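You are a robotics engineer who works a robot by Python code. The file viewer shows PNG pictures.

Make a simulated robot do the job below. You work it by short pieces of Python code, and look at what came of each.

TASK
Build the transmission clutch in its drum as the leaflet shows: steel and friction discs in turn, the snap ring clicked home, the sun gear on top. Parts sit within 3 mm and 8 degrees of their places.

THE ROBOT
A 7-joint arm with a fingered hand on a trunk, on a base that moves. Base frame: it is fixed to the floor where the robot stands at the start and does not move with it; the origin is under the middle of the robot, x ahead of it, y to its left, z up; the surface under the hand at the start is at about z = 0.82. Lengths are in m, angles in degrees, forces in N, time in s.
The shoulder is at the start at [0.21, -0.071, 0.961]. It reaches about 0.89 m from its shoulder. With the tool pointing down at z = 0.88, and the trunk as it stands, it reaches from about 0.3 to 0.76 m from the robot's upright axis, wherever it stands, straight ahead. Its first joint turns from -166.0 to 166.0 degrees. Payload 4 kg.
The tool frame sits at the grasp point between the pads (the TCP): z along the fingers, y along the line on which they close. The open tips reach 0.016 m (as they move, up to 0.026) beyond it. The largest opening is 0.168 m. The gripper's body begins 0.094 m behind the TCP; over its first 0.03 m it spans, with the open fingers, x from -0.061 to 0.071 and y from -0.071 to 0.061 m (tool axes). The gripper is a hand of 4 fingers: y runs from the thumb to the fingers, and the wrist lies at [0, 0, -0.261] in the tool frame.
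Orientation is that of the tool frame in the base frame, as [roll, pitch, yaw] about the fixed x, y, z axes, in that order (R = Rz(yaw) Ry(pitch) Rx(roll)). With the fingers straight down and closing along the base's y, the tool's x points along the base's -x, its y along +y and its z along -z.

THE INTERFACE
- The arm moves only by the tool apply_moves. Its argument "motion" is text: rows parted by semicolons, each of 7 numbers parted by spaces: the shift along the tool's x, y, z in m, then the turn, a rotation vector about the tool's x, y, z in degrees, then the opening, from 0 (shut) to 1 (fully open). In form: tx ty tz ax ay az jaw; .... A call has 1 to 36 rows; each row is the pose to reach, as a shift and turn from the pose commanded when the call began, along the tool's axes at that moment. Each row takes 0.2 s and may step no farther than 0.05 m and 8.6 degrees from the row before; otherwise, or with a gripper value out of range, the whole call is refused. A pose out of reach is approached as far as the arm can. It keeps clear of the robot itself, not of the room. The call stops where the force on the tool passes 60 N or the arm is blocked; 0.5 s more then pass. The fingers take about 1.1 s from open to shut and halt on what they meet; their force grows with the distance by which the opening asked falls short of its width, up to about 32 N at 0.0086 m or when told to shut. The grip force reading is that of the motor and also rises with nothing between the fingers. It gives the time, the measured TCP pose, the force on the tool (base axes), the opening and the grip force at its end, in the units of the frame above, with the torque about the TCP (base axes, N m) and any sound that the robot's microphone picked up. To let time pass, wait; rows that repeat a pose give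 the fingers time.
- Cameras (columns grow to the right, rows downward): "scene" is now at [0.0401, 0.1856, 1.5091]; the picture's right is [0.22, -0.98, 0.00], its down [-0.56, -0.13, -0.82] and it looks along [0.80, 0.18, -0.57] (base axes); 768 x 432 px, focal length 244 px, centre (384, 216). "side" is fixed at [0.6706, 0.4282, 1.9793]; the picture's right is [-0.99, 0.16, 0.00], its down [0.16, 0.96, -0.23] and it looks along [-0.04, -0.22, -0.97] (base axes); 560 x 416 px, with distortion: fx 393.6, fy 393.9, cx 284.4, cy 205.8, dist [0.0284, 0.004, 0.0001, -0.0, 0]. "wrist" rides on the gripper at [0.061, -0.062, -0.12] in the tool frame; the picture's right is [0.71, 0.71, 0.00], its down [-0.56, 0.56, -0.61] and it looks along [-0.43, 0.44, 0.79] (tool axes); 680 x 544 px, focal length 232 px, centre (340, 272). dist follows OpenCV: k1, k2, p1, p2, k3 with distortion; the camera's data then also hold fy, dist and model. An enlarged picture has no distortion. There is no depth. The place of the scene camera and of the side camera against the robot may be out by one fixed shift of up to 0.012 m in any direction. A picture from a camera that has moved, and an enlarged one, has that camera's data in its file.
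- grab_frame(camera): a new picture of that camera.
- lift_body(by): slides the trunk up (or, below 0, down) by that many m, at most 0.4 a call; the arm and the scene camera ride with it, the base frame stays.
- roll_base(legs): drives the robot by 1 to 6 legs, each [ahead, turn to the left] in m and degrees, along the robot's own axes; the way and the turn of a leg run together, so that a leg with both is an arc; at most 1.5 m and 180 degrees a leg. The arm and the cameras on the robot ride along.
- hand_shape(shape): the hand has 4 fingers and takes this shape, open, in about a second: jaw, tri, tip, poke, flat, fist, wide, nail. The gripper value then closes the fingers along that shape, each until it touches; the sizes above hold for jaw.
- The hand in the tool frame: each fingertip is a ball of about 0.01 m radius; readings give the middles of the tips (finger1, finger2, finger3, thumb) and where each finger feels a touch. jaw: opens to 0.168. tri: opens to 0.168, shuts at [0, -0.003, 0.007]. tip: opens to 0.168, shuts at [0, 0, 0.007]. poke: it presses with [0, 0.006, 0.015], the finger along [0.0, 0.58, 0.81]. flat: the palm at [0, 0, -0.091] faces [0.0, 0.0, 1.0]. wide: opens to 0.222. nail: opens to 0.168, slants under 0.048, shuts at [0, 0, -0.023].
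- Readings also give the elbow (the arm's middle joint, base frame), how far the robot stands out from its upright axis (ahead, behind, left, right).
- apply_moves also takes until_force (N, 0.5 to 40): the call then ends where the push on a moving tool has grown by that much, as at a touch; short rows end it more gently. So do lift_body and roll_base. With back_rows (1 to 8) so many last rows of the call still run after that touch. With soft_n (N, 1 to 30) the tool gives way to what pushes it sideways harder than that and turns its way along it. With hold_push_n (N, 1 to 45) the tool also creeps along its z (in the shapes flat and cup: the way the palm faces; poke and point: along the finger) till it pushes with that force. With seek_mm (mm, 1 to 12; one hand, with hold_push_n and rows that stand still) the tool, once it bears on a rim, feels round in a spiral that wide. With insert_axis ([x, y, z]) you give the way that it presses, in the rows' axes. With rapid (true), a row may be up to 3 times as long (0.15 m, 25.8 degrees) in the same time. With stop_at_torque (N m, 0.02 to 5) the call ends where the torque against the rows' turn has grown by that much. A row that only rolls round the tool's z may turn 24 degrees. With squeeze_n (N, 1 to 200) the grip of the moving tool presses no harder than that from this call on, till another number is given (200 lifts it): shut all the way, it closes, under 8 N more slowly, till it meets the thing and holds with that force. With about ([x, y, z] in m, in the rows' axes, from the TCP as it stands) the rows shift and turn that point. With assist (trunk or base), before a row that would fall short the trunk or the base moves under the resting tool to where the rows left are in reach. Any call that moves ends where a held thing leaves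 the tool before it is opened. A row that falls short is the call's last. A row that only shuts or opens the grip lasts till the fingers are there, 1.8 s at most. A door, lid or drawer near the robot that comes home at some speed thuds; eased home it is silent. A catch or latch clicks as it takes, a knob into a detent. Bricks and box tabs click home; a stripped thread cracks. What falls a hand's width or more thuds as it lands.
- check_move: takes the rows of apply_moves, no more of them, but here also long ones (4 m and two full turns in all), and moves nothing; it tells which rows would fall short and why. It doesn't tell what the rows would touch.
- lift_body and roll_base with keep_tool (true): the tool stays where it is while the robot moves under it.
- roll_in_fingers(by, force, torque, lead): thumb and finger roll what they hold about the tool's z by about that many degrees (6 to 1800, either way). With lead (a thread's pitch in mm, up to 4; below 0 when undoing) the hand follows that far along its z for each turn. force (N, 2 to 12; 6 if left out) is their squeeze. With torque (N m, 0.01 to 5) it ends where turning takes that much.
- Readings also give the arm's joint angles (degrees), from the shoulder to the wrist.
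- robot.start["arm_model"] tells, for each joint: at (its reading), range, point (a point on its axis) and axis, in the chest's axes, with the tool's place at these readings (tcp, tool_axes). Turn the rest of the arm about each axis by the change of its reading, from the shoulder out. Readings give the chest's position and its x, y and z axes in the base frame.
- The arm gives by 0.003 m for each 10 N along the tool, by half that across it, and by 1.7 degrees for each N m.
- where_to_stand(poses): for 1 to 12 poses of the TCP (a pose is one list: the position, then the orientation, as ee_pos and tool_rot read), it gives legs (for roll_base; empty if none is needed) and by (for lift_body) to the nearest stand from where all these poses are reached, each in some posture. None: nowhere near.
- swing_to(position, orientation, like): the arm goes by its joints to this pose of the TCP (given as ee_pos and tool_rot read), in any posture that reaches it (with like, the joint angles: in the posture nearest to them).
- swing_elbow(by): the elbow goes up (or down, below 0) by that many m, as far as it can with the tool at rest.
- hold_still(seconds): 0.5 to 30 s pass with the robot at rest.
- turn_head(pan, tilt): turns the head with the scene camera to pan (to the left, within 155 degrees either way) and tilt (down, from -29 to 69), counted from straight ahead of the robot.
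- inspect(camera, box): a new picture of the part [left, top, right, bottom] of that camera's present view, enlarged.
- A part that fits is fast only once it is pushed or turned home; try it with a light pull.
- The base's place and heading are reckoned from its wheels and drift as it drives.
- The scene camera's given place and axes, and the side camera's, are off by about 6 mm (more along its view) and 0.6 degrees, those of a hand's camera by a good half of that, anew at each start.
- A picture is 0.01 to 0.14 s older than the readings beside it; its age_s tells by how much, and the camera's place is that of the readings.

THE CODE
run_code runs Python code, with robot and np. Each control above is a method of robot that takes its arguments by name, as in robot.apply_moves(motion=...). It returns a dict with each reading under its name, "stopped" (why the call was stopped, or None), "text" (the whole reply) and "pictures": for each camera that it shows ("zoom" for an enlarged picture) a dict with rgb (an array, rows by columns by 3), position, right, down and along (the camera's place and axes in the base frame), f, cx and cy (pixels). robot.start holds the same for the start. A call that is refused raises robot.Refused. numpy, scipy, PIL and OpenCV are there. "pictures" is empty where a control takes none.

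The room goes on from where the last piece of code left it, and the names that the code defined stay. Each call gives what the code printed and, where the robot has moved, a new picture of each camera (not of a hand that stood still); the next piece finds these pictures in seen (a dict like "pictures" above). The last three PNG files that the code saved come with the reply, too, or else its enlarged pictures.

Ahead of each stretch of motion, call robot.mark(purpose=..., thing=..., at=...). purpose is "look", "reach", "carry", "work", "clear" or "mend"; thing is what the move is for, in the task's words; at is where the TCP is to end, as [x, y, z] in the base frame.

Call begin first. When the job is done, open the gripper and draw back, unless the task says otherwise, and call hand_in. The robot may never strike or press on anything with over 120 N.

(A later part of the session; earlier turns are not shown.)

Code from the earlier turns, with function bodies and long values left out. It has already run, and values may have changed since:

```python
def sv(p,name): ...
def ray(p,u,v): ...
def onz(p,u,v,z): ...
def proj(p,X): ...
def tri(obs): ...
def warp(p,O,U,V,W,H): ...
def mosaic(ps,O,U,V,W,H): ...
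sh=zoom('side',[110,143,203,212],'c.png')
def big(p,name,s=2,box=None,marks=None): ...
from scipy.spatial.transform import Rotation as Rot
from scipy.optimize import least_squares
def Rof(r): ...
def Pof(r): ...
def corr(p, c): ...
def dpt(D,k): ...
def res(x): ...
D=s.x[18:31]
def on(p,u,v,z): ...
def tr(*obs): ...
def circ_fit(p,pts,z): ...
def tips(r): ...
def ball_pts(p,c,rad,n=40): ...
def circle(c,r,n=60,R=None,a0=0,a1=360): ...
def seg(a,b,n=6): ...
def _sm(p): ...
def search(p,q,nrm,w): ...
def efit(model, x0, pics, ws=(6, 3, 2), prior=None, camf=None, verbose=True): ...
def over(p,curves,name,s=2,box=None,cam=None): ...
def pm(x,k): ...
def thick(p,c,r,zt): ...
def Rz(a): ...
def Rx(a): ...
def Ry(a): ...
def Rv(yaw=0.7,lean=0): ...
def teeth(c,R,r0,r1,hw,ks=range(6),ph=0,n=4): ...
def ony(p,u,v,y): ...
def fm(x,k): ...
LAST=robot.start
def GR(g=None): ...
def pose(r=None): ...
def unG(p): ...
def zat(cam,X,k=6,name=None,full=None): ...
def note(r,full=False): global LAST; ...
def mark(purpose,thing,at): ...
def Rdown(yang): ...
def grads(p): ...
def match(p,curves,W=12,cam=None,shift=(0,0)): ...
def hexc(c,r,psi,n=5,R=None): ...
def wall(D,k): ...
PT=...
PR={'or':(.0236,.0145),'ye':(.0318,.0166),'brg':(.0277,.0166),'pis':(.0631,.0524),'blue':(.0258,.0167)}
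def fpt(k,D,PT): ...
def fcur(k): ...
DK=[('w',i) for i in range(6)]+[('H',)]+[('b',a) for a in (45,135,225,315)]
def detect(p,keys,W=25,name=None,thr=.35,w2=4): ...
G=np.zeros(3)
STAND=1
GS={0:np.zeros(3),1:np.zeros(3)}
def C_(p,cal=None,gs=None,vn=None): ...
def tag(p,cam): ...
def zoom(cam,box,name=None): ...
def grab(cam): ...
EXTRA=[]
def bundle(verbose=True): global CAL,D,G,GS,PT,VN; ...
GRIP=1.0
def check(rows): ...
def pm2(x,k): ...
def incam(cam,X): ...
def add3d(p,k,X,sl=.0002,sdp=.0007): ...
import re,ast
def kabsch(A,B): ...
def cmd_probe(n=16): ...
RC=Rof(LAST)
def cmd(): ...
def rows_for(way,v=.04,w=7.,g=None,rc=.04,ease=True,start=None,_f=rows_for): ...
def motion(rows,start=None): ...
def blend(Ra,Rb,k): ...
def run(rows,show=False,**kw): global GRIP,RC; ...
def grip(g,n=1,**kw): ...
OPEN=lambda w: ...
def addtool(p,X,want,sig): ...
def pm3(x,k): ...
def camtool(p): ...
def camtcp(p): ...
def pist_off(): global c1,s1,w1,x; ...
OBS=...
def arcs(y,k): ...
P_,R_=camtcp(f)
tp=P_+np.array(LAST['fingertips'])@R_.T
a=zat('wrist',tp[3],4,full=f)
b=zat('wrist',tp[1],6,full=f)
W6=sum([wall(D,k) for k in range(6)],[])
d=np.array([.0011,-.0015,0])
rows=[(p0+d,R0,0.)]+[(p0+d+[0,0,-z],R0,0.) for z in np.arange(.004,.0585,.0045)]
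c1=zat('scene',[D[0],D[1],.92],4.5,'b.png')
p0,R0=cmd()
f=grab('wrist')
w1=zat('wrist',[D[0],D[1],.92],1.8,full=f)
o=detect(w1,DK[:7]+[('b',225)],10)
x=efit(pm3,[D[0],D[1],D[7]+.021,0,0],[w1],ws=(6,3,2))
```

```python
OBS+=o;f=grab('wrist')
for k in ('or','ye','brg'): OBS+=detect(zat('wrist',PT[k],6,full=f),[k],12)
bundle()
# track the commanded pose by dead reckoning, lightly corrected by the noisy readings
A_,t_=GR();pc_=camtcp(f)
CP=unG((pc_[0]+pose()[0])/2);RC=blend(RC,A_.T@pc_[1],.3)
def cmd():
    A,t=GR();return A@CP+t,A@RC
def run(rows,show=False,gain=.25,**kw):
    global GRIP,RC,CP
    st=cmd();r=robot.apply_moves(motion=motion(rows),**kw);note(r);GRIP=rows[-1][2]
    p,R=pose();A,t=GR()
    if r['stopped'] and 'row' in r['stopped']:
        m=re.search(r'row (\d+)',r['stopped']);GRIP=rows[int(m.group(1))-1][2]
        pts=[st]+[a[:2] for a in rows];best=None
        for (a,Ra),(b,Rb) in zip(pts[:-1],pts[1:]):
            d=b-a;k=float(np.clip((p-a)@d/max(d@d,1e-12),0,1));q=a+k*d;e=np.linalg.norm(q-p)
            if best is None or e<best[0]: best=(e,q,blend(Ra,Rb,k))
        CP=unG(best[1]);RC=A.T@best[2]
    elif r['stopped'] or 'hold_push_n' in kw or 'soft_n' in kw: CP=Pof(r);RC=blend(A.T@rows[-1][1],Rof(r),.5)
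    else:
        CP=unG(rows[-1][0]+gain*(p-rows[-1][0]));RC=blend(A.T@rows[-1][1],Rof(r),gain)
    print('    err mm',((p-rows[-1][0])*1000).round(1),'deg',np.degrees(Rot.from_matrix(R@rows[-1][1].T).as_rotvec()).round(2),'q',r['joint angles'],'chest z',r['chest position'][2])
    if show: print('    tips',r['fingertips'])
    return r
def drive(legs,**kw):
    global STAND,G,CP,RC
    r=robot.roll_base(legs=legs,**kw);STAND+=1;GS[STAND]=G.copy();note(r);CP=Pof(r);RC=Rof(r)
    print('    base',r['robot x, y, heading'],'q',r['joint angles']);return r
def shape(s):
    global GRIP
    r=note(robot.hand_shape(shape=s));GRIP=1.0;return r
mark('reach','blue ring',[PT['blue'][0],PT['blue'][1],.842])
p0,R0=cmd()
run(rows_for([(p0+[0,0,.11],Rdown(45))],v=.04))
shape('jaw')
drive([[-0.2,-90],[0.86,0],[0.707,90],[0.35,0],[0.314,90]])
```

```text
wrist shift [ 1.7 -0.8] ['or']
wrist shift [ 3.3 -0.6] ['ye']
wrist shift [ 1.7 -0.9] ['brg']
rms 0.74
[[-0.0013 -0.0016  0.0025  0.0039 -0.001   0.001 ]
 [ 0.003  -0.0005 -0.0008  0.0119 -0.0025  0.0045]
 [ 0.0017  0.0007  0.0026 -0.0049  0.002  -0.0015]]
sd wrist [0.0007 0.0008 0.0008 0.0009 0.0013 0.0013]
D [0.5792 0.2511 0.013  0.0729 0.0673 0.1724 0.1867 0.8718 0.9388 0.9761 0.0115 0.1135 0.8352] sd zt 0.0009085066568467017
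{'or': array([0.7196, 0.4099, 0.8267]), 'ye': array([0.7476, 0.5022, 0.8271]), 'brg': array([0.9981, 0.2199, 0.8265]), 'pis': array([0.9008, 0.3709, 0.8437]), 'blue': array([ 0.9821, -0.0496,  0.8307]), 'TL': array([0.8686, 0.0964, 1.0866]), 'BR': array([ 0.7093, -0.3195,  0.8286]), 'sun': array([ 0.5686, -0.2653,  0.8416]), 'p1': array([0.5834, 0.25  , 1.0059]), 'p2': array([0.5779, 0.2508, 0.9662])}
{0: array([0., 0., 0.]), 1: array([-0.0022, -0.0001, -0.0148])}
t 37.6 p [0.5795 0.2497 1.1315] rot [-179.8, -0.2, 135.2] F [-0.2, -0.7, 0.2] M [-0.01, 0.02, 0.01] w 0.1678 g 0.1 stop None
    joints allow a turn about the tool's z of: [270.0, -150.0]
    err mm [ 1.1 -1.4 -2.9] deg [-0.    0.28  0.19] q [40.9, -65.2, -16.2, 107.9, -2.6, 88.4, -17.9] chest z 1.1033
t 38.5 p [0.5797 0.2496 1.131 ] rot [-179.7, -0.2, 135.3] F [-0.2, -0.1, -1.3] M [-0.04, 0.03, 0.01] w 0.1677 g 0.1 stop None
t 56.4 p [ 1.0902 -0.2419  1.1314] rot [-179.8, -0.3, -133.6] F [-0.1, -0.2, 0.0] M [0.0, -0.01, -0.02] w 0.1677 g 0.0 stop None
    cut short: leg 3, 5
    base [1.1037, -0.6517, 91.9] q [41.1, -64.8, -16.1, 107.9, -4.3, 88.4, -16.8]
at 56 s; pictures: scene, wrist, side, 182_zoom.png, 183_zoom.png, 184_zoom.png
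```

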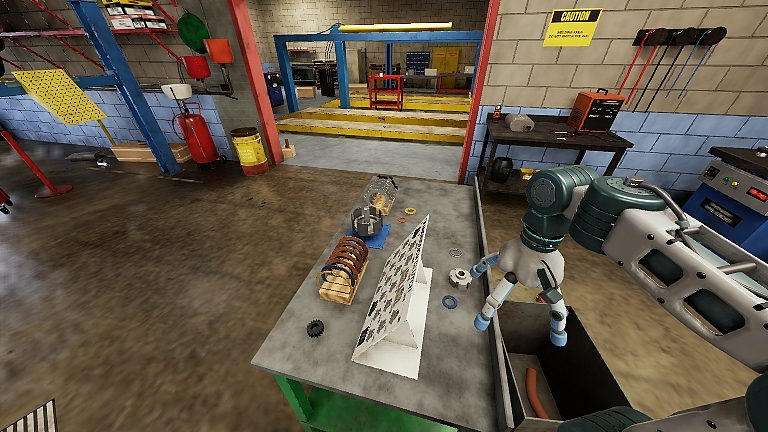

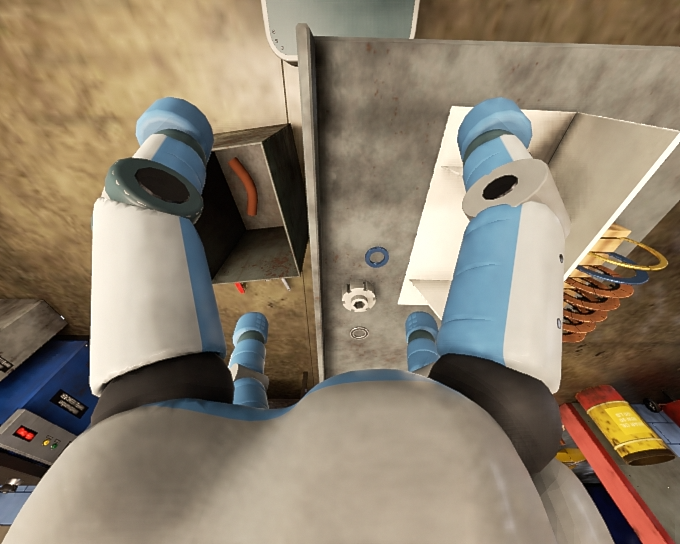

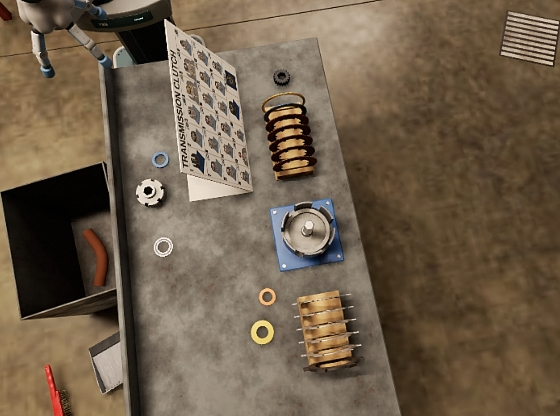

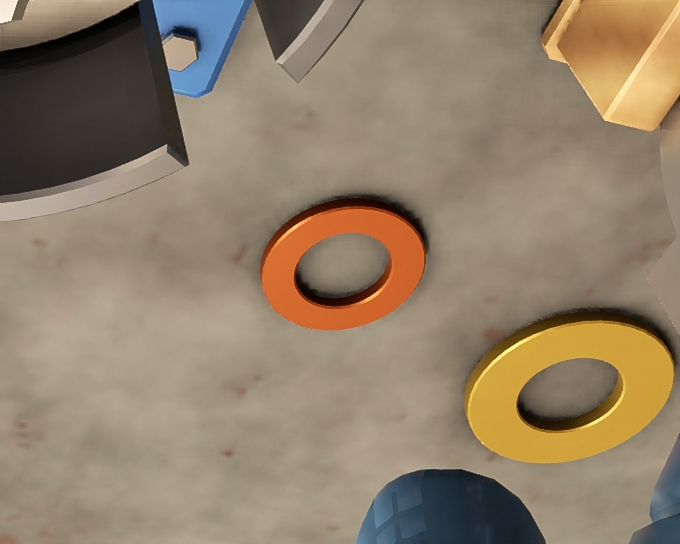

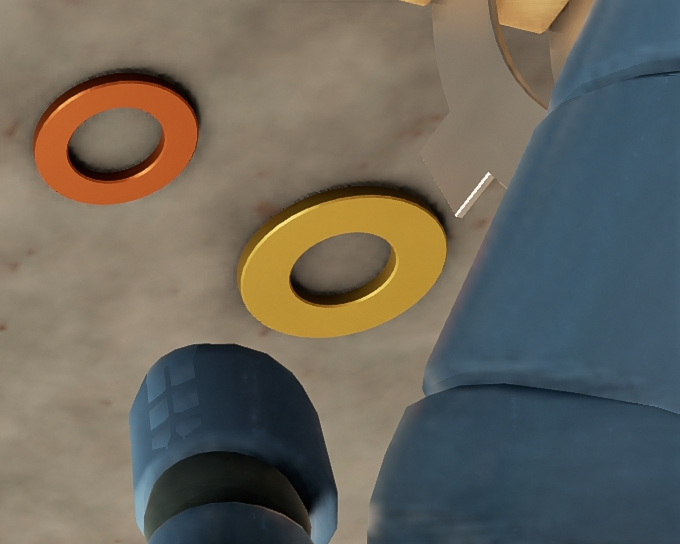

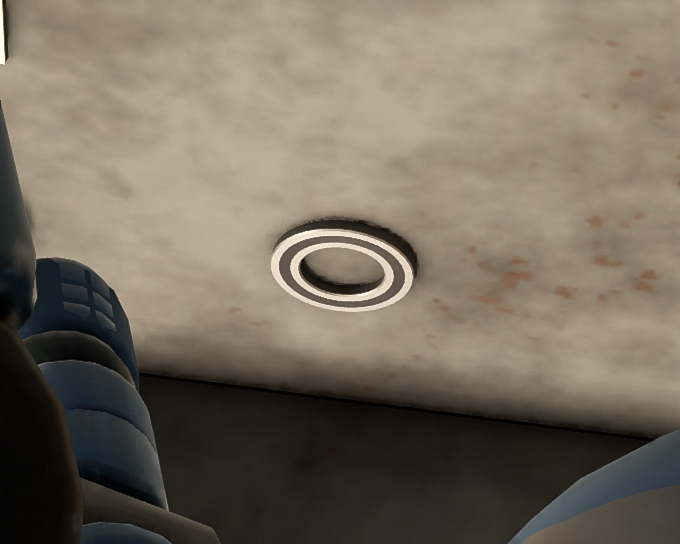

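```python
print(LAST['text'])
f=grab('wrist');fs=grab('scene')
def cal_from(pairs):
    # first guess of the stand from rough picks: (picture,key,u,v)
    def r_(g):
        gs=dict(GS);gs[STAND]=g*[1,1,100]
        return np.concatenate([proj(C_(p,gs=gs),fpt(k,D,PT))-[u,v] for p,k,u,v in pairs])
    s=least_squares(r_,GS[STAND]*[1,1,.01]);GS[STAND]=s.x*[1,1,100];print(GS[STAND],s.fun.round(1))
    return GS[STAND]
G=cal_from([(f,'blue',377,257),(f,'brg',359,333),(fs,'blue',450,302),(fs,'brg',456,252),(fs,'ye',411,211),(fs,'sun',315,327)])
w1=zat('wrist',[1.0,0.03,.84],4.5,full=f);w2=zat('wrist',PT['brg'],6,full=f)
c1=zat('scene',[1.0,0.06,.84],6,full=fs);c2=zat('scene',[.64,.33,.88],6,full=fs)
o=detect(w1,['blue'],12,'a.png')+detect(w2,['brg'],12)+detect(c1,['blue','brg'],12,'b.png')+detect(c2,DK[:7]+['or','ye'],12,'c.png')
```

```text
clock: 56.4
ee_pos: [1.0925, -0.2415, 1.1314]
tool_rot: [-179.8, -0.3, -133.6]
wrist_force: [-0.1, -0.2, 0.0]
ft_torque: [0.0, -0.01, -0.02]
gripper_width: 0.1677
grip_force: 0.0
shape: jaw
fingertips: [[0.0939, 0.0003, 0.007], [-0.0004, 0.0941, 0.0069], [-0.0937, -0.0002, 0.0056], [0.0005, -0.0941, 0.0072]]
joint angles: [41.1, -64.8, -16.1, 107.9, -4.3, 88.4, -16.8]
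elbow: [1.2196, -0.4966, 1.3616]
trunk travel left (down, up): [-0.587, 0.003]
robot x, y, heading: [1.1037, -0.6517, 91.9]
stands out: [0.491, 0.261, 0.267, 0.267]
chest position: [1.0991, -0.653, 1.1035]
chest axes: [[-0.0279, 0.9996, 0.0003], [-0.9996, -0.0279, 0.0], [0.0, -0.0003, 1.0]]
head pan, tilt: [12.7, 35.1]
cut short: leg 3, 5
[-0.0224 -0.0292  0.9387] [-0.7  1.6 -1.2  0.3 -0.8  0.4 -0.2  1.2 -0.2  0.2 -1.7  0.6]
wrist shift [ 3.3 -1.5] ['blue']
wrist shift [8.9 2. ] ['brg']
scene shift [ 0.7 -5.2] ['blue', 'brg']
scene shift [-0.2 -2.2] [('w', 0), ('w', 1), ('w', 2), ('w', 3), ('w', 4), ('w', 5), ('H',), 'or', 'ye']
at 56 s; pictures: a.png, b.png, c.png
```

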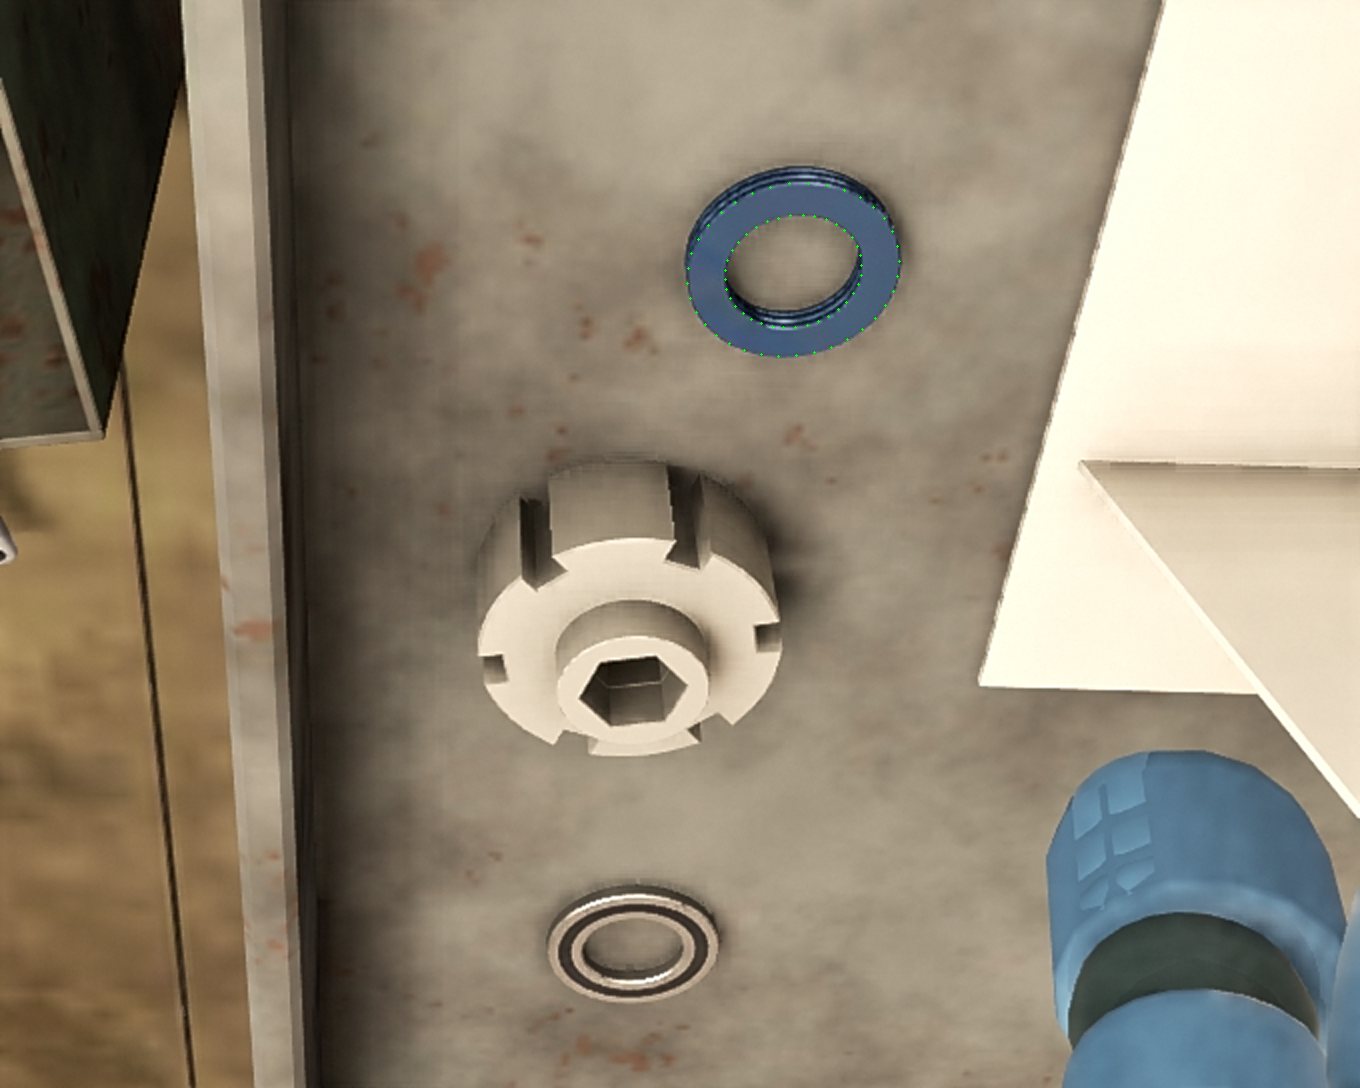

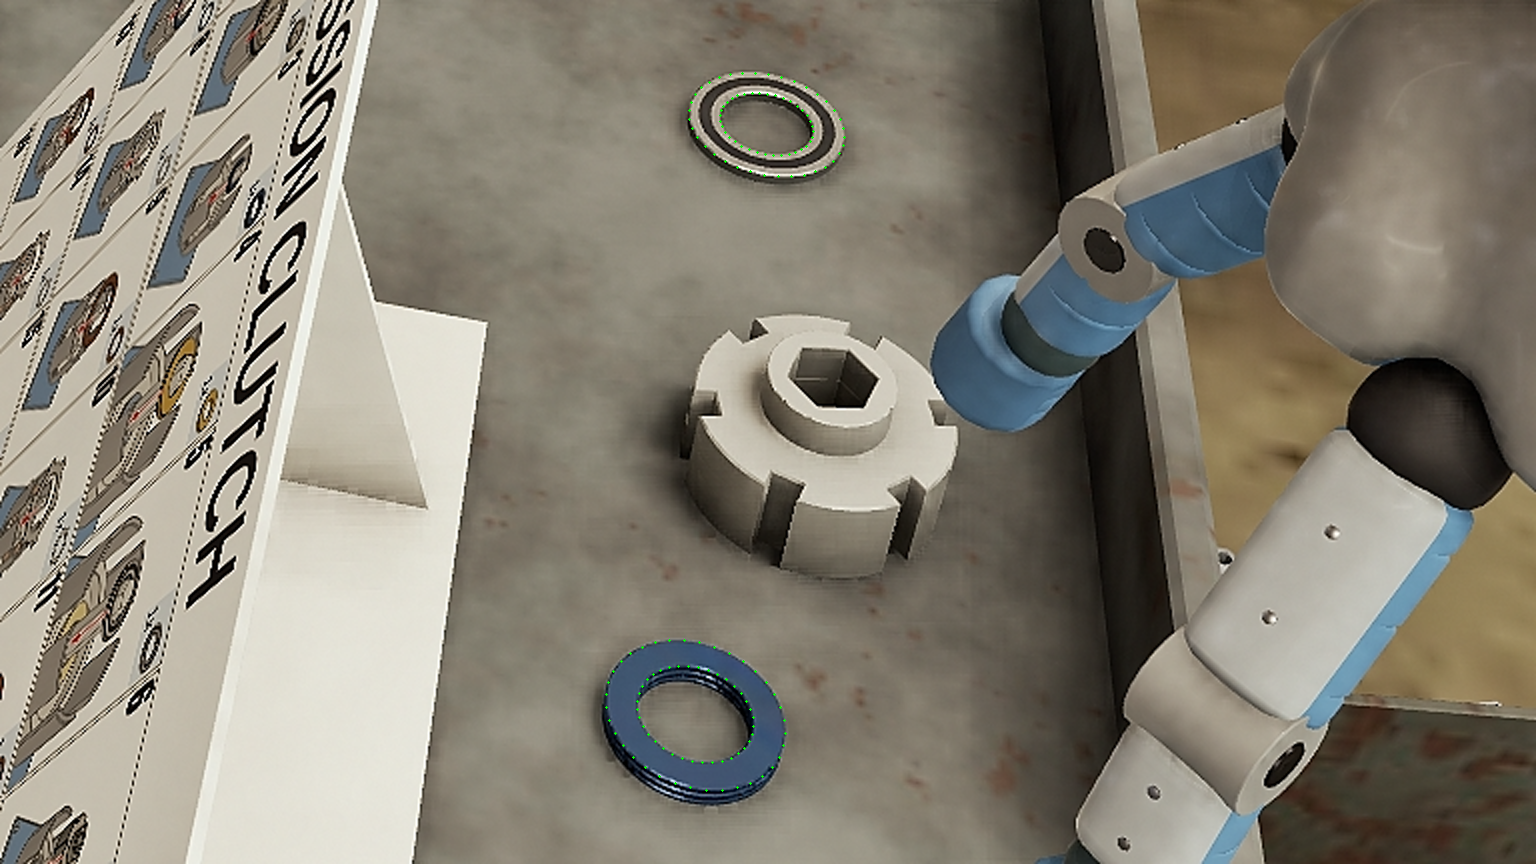

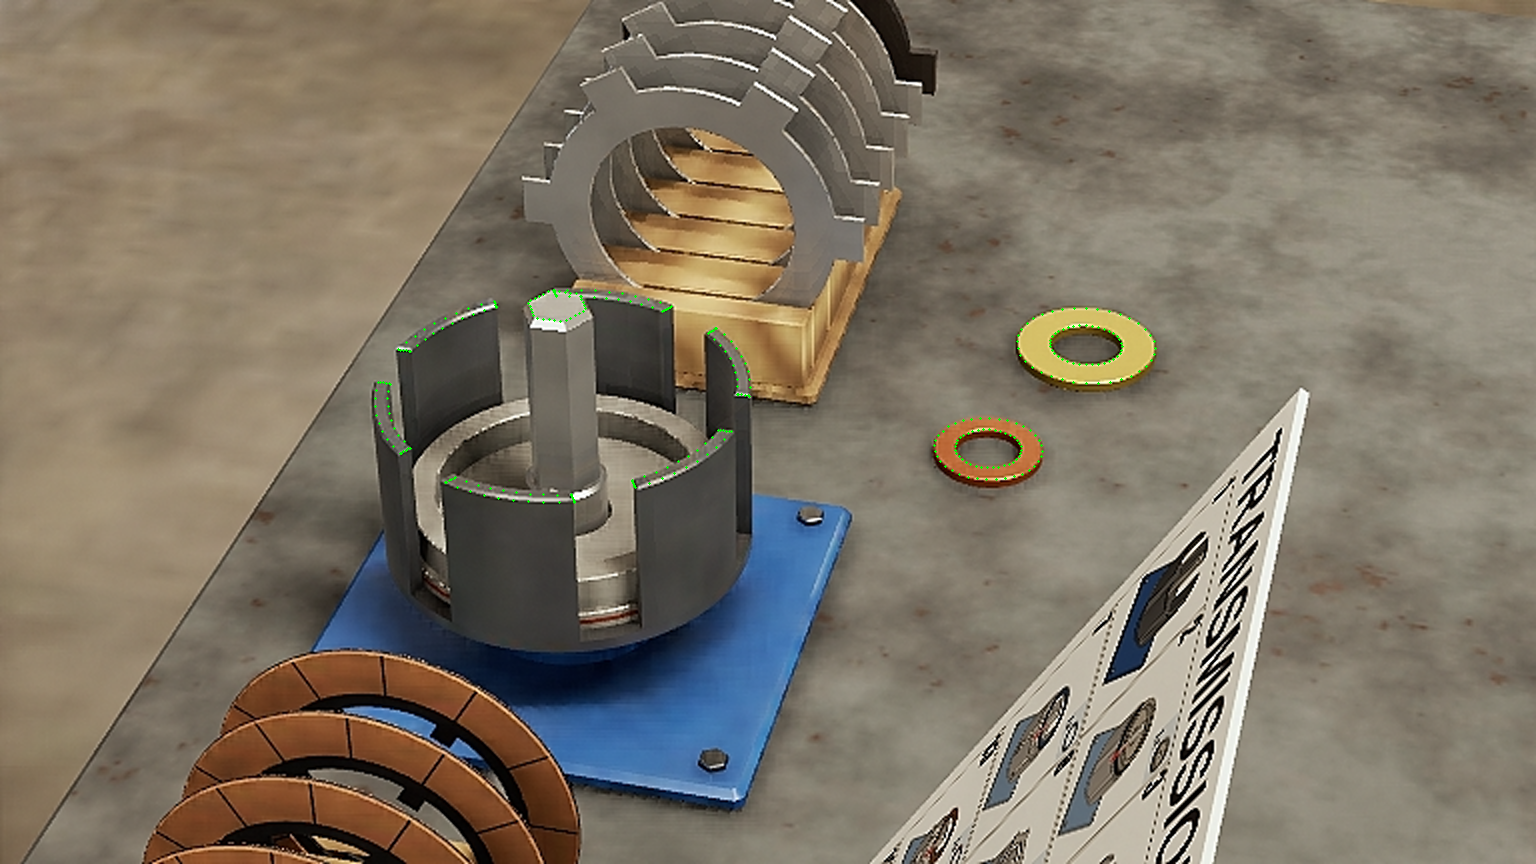

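```python
OBS+=o;bundle()
def hubm(x,k=None,R=None,full=False):
    cx,cy,zt,ph,rb,rs,hb,rx,rg,hw=x;ph=ph*100;R=np.eye(3) if R is None else R
    c=np.array([cx,cy,zt]);b=c+hb*R[:,2];A=R@Rz(ph)
    out=[circle(b,rs,36,R)]+hexc(b,rx,np.radians(ph),5,R)+[circle(c,rb,8,A,60*i+9,60*i+51) for i in range(6)]+teeth(c,A,rb-.0005,rg,hw,n=3)
    return out
sh2=zat('side',[1.015,.057,.86],6)
a=tr((w1,634/2,692/2),(c1,833/2,378/2),(sh,228,286));print(a)
v=on(w1,686/2,686/2,a[0][2])-a[0];ph=np.degrees(np.arctan2(v[1],v[0]))%60;print(ph,np.linalg.norm(v))
HUB=efit(hubm,[a[0][0],a[0][1],a[0][2]-.012,ph/100,.040,.0195,.012,.0142,.033,.005],[w1,c1,sh2],ws=(5,3,2));print(HUB)
over(w1,hubm(HUB),'a.png',5,'auto');over(c1,hubm(HUB)+[circle([HUB[0],HUB[1],.8227],.04,20,None,200,340)],'b.png',5,'auto')
BLUE=efit(lambda x,k:[circle(x[:3],x[3]),circle(x[:3],x[4])],list(PT['blue'])+[.0258,.0167],[w1,c1,sh],ws=(3,2));print(BLUE)
RB=Rdown(120)
rows=rows_for([([1.0,-.085,1.0],RB),([BLUE[0],BLUE[1],.94],RB),([BLUE[0],BLUE[1],.885],RB)],v=.035,g=(1.0,OPEN(.085)));check(rows)
r=run(rows,show=True)
```

```text
rms 0.76
[[-0.0018 -0.001   0.0025  0.0042 -0.0007  0.0014]
 [ 0.0024 -0.0005 -0.0008  0.0121 -0.0025  0.0046]
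 [ 0.0016  0.0009  0.0027 -0.0053  0.0014 -0.0012]]
sd wrist [0.0006 0.0008 0.0008 0.0008 0.0012 0.0013]
D [0.5795 0.2514 0.0126 0.0729 0.0673 0.1724 0.1867 0.8718 0.9388 0.9762 0.0115 0.1135 0.8352] sd zt 0.0009084648060084092
{'or': array([0.7198, 0.4101, 0.8269]), 'ye': array([0.7478, 0.5024, 0.8273]), 'brg': array([0.9981, 0.2201, 0.8268]), 'pis': array([0.9011, 0.371 , 0.8439]), 'blue': array([ 0.9823, -0.0498,  0.8302]), 'TL': array([0.8688, 0.0965, 1.0868]), 'BR': array([ 0.7093, -0.3193,  0.8288]), 'sun': array([ 0.5686, -0.2651,  0.8418]), 'p1': array([0.5837, 0.2503, 1.0059]), 'p2': array([0.5782, 0.2511, 0.9662])}
{0: array([0., 0., 0.]), 1: array([-0.0022,  0.0001, -0.013 ]), 2: array([-0.0214, -0.0249,  0.4909])}
(array([1.015 , 0.0568, 0.8689]), [array([-0.6,  1. ]), array([-0.1,  0.6]), array([ 0.6, -0.2])])
14.142383871824961 0.014063851698706609
n [153, 164, 167] med 0.35
[1.0151 0.0569 0.8547 0.1117 0.0403 0.0197 0.014  0.0143 0.0334 0.0053]
n [81, 118, 120] med 0.31
[ 0.9825 -0.0499  0.8299  0.0255  0.017 ]
every row is in reach
fingertips at the last pose, as now bent (base frame): [[0.922, -0.08, 0.878], [0.958, 0.048, 0.878], [1.086, 0.013, 0.879], [1.05, -0.115, 0.878]]
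t 59.2 p [ 0.9822 -0.0498  0.8858] rot [-179.8, -0.1, -150.2] F [-0.9, 0.6, 0.2] M [-0.01, -0.02, -0.01] w 0.0841 g 0.0 stop None
    joints allow a turn about the tool's z of: [190.0, -160.0]
    err mm [-0.3  0.   0.8] deg [-0.22 -0.01  0.29] q [24.5, -44.3, 37.1, 90.0, -0.2, 53.1, -8.2] chest z 1.1035
    tips [[0.0527, -0.0003, 0.0068], [0.0003, 0.0509, 0.0071], [-0.0518, 0.0, 0.0072], [0.0002, -0.0511, 0.0073]]
at 59 s; pictures: scene, wrist, side, a.png, b.png
```

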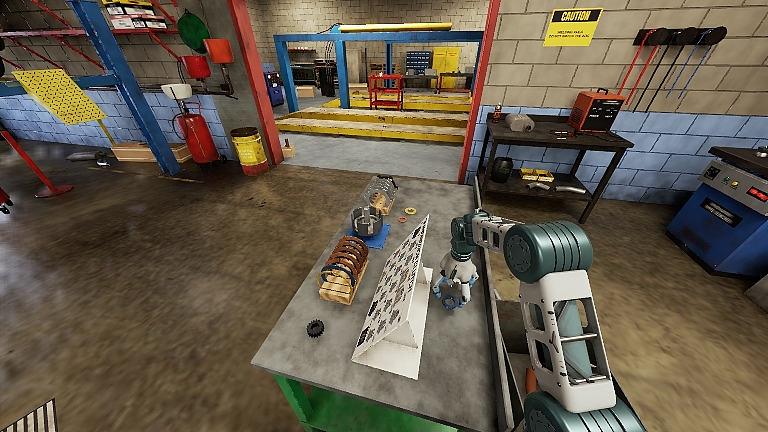

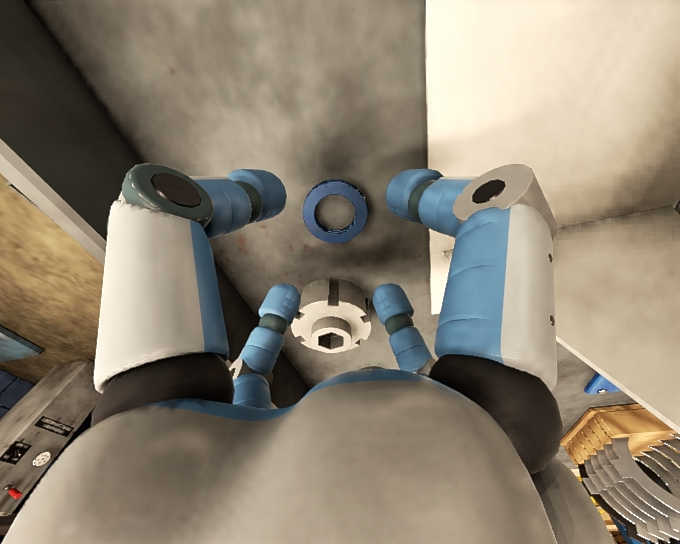

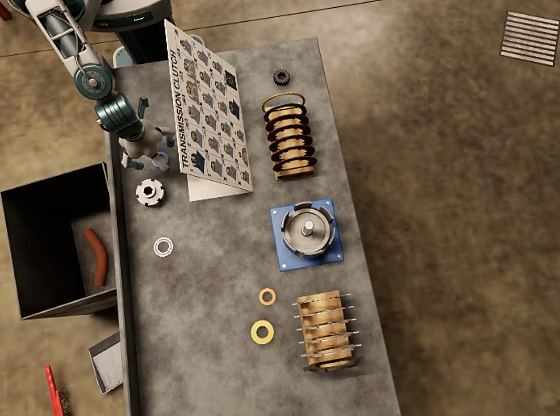

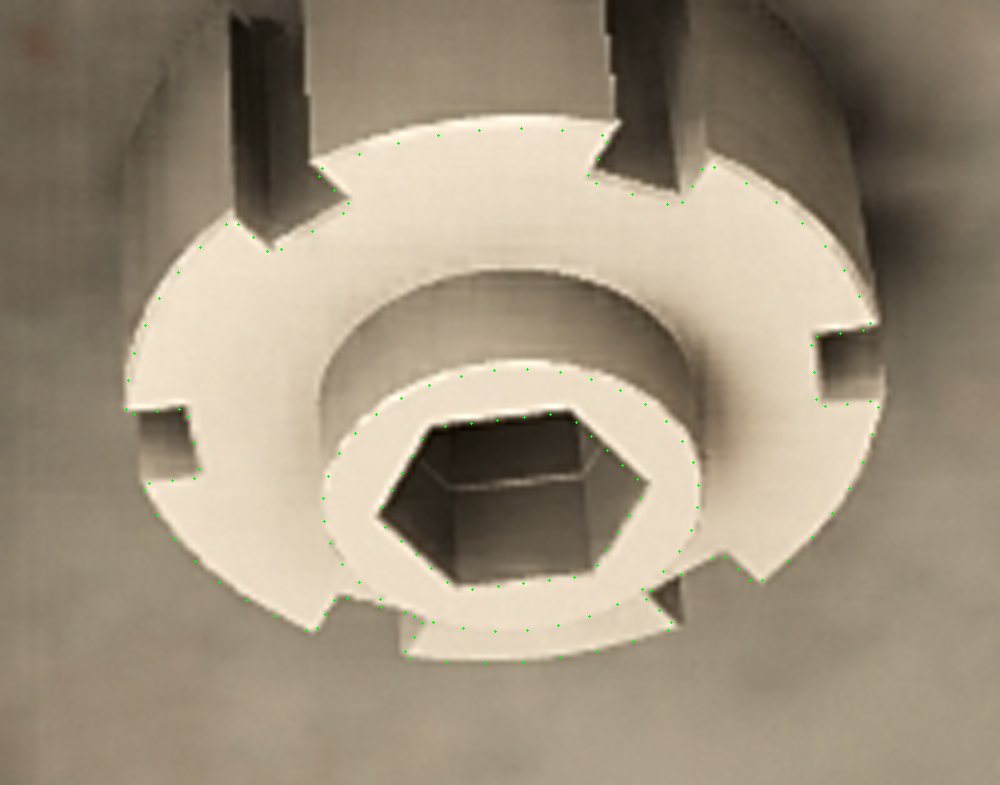

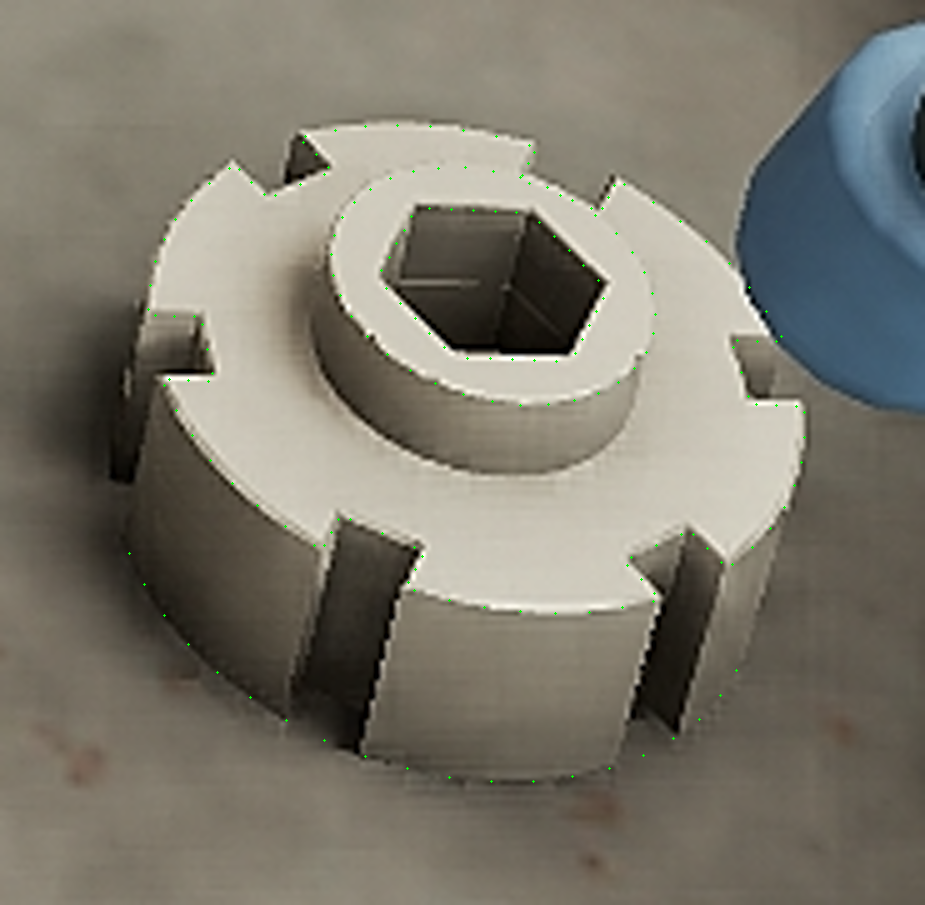

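```python
def ringfit(k,X=None,kz=3,name=None,tilt=False):
    f=grab('wrist');X=np.array(PT[k] if X is None else X,float);w=zat('wrist',X,kz,full=f)
    def m(x,_):
        R=Rx(x[3]*100)@Ry(x[4]*100) if tilt else None
        return [circle(x[:3],r,48,R) for r in PR[k]]
    x=efit(m,np.r_[X,0,0] if tilt else X,[w],ws=(14,7,3,2));P_,R_=camtcp(f)
    print(k,'at',x,'in tool mm',(R_.T@(x[:3]-P_)*1000).round(1),'tcp(cam)',P_)
    if name: over(w,m(x,0),name,2)
    return x,w,R_.T@(x[:3]-P_)
PR['blue']=(.0256,.0168)
x,w1,it=ringfit('blue');add3d(w1,'blue',x,sdp=.001)
p0,R0=cmd();d=(R0@it)*[1,1,0]
rows=rows_for([(p0+d+[0,0,-.036],RB)],v=.012);run(rows)
p0,R0=cmd();r=run([(p0+[0,0,-z],R0,GRIP) for z in np.arange(.003,.0151,.003)],until_force=3,show=True)
x,w1,it=ringfit('blue',name='a.png')
```

```text
n [93] med 0.51
blue at [ 0.9827 -0.0557  0.8315] in tool mm [ 2.4 -5.6 54.7] tcp(cam) [ 0.9817 -0.0494  0.8861]
t 60.6 p [ 0.984  -0.0575  0.8489] rot [179.7, 0.0, -150.8] F [0.5, -1.3, 0.2] M [0.01, -0.03, -0.03] w 0.0842 g 0.2 stop None
    joints allow a turn about the tool's z of: [190.0, -160.0]
    err mm [ 0.9 -1.6 -0.3] deg [ 0.26  0.15 -0.31] q [27.1, -47.9, 40.8, 92.1, 0.0, 46.8, -6.9] chest z 1.1021
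t 62.3 p [ 0.9846 -0.0558  0.8372] rot [179.8, 0.0, -150.8] F [-0.4, 0.2, 0.7] M [0.0, 0.0, -0.02] w 0.0844 g 0.0 stop stopped in row 5: the force on the tool changed by as much as was asked; the commanded pose now lies on the row's line, as far along as the tool got
    touch: [-, -, -, [-0.0001, -0.0548, 0.0173]]
    joints allow a turn about the tool's z of: [190.0, -160.0]
    stopped in row 5: the force on the tool changed by as much as was asked; the commanded pose now lies on the row's line, as far along as the tool got
    err mm [1.2 0.5 3.1] deg [ 0.11  0.06 -0.23] q [26.8, -47.5, 42.3, 91.9, 0.0, 45.5, -7.0] chest z 1.1021
    tips [[0.0527, -0.0003, 0.0068], [0.0006, 0.052, 0.0072], [-0.0518, 0.0, 0.0072], [-0.0001, -0.0519, 0.0075]]
n [88] med 0.44
blue at [ 0.9816 -0.056   0.8323] in tool mm [1.6 0.  5.1] tcp(cam) [ 0.983  -0.0552  0.8374]
at 62 s; pictures: scene, wrist, side, a.png
```

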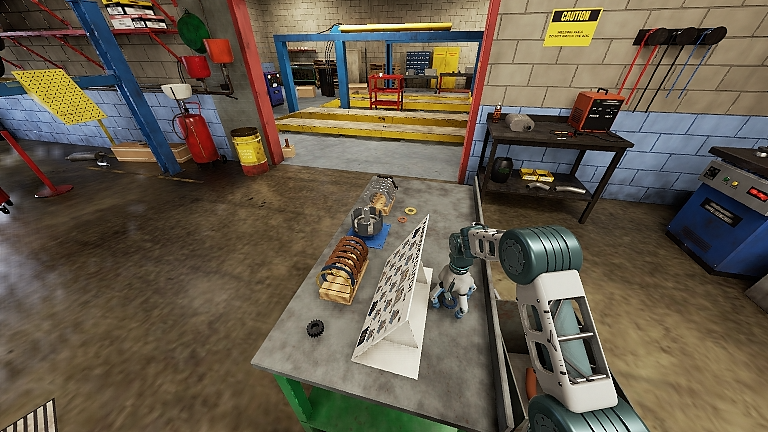

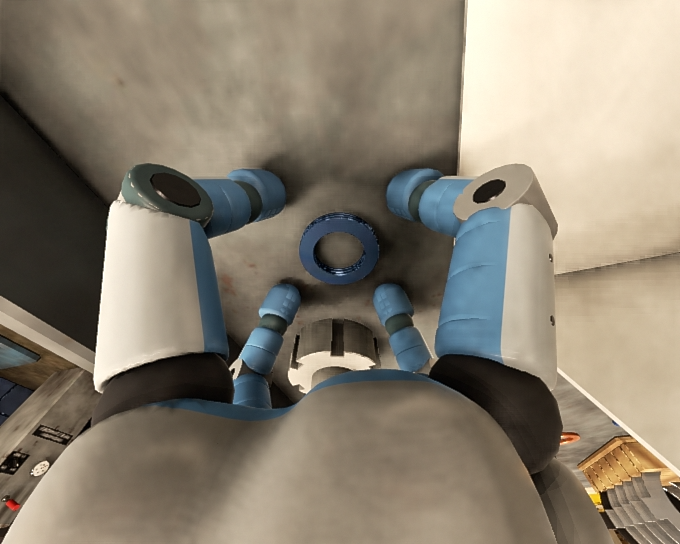

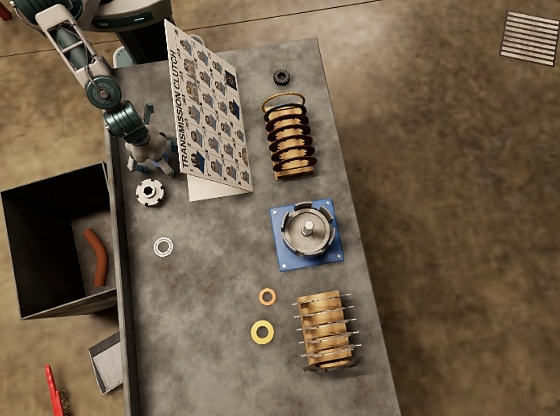

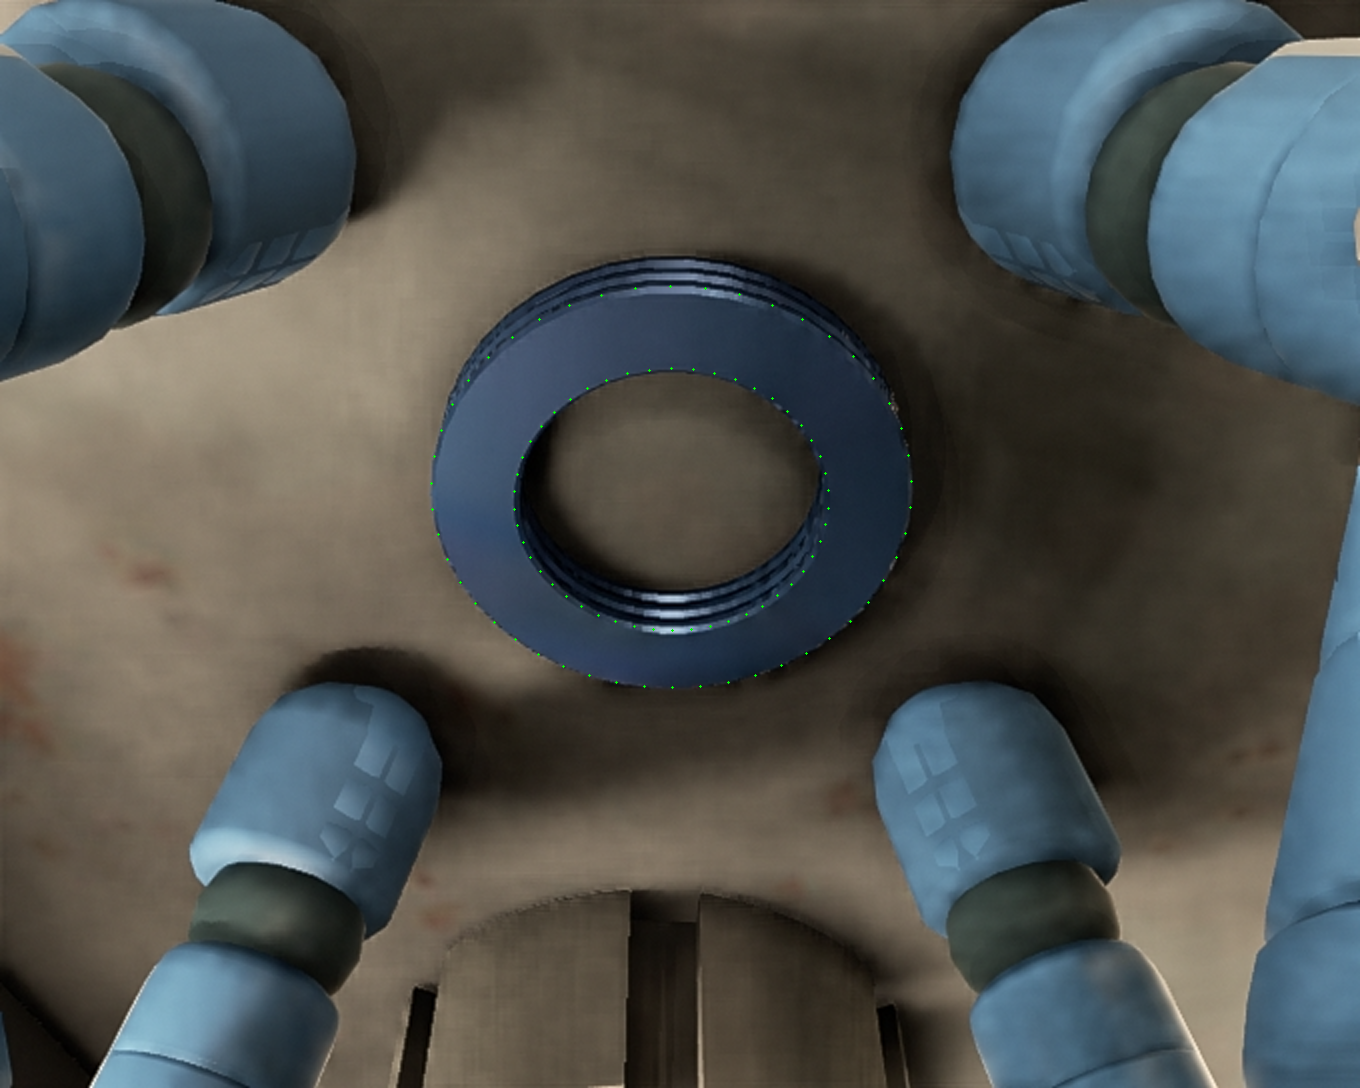

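```python
EXTRA.pop();u,v=proj(C_(w1),x[:3]);OBS.append((w1,'blue',u,v))
r=grip(0.0,squeeze_n=7)
x,w1,it=ringfit('blue',x,name='a.png')
mark('carry','blue ring',[D[0],D[1],.92])
p0,R0=cmd();r=run(rows_for([(p0+[0,0,.03],R0)],v=.01,g=0.0),show=True)
x,w2,it=ringfit('blue',x+[0,0,.03],name='b.png',tilt=True)
```

```text
t 63.2 p [ 0.9846 -0.0558  0.8375] rot [179.8, 0.0, -150.8] F [0.1, 0.6, 0.5] M [0.02, -0.04, 0.03] w 0.0607 g 0.1 stop None
    mean force: [-0.06, -0.03, 1.03]
    touch: [-, [-0.0002, 0.0411, 0.0183], -, [0.0, -0.0418, 0.0178]]
    joints allow a turn about the tool's z of: [190.0, -160.0]
    err mm [1.2 0.5 0.3] deg [ 0.11  0.06 -0.23] q [26.8, -47.5, 42.3, 91.9, 0.0, 45.5, -7.0] chest z 1.1021
    tips [[0.0407, -0.0005, 0.0073], [-0.0003, 0.0398, 0.0071], [-0.0413, 0.0, 0.0077], [0.0004, -0.0403, 0.0071]]
n [91] med 0.46
blue at [ 0.9817 -0.056   0.8323] in tool mm [ 1.7 -0.   5.4] tcp(cam) [ 0.9831 -0.0552  0.8377]
t 64.8 p [ 0.9831 -0.0548  0.8663] rot [179.7, 0.0, -150.8] F [-0.3, -0.5, 0.7] M [0.04, -0.03, -0.01] w 0.0138 g 0.1 stop None
    joints allow a turn about the tool's z of: [190.0, -160.0]
    err mm [-0.6  1.4 -1. ] deg [ 0.17  0.1  -0.17] q [26.6, -47.2, 38.5, 91.9, -0.1, 49.4, -7.1] chest z 1.1021
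    tips [[0.0192, -0.0001, 0.0071], [-0.0002, 0.0134, 0.0079], [-0.0188, 0.0004, 0.0073], [0.0, -0.0156, 0.0068]]
n [18] med 0.14
blue at [ 0.9801 -0.06    0.8687 -0.0291 -0.0026] in tool mm [ 4.4 -1.6 -2.9] tcp(cam) [ 0.9831 -0.0565  0.8658]
at 65 s; pictures: scene, wrist, side, a.png, b.png
```

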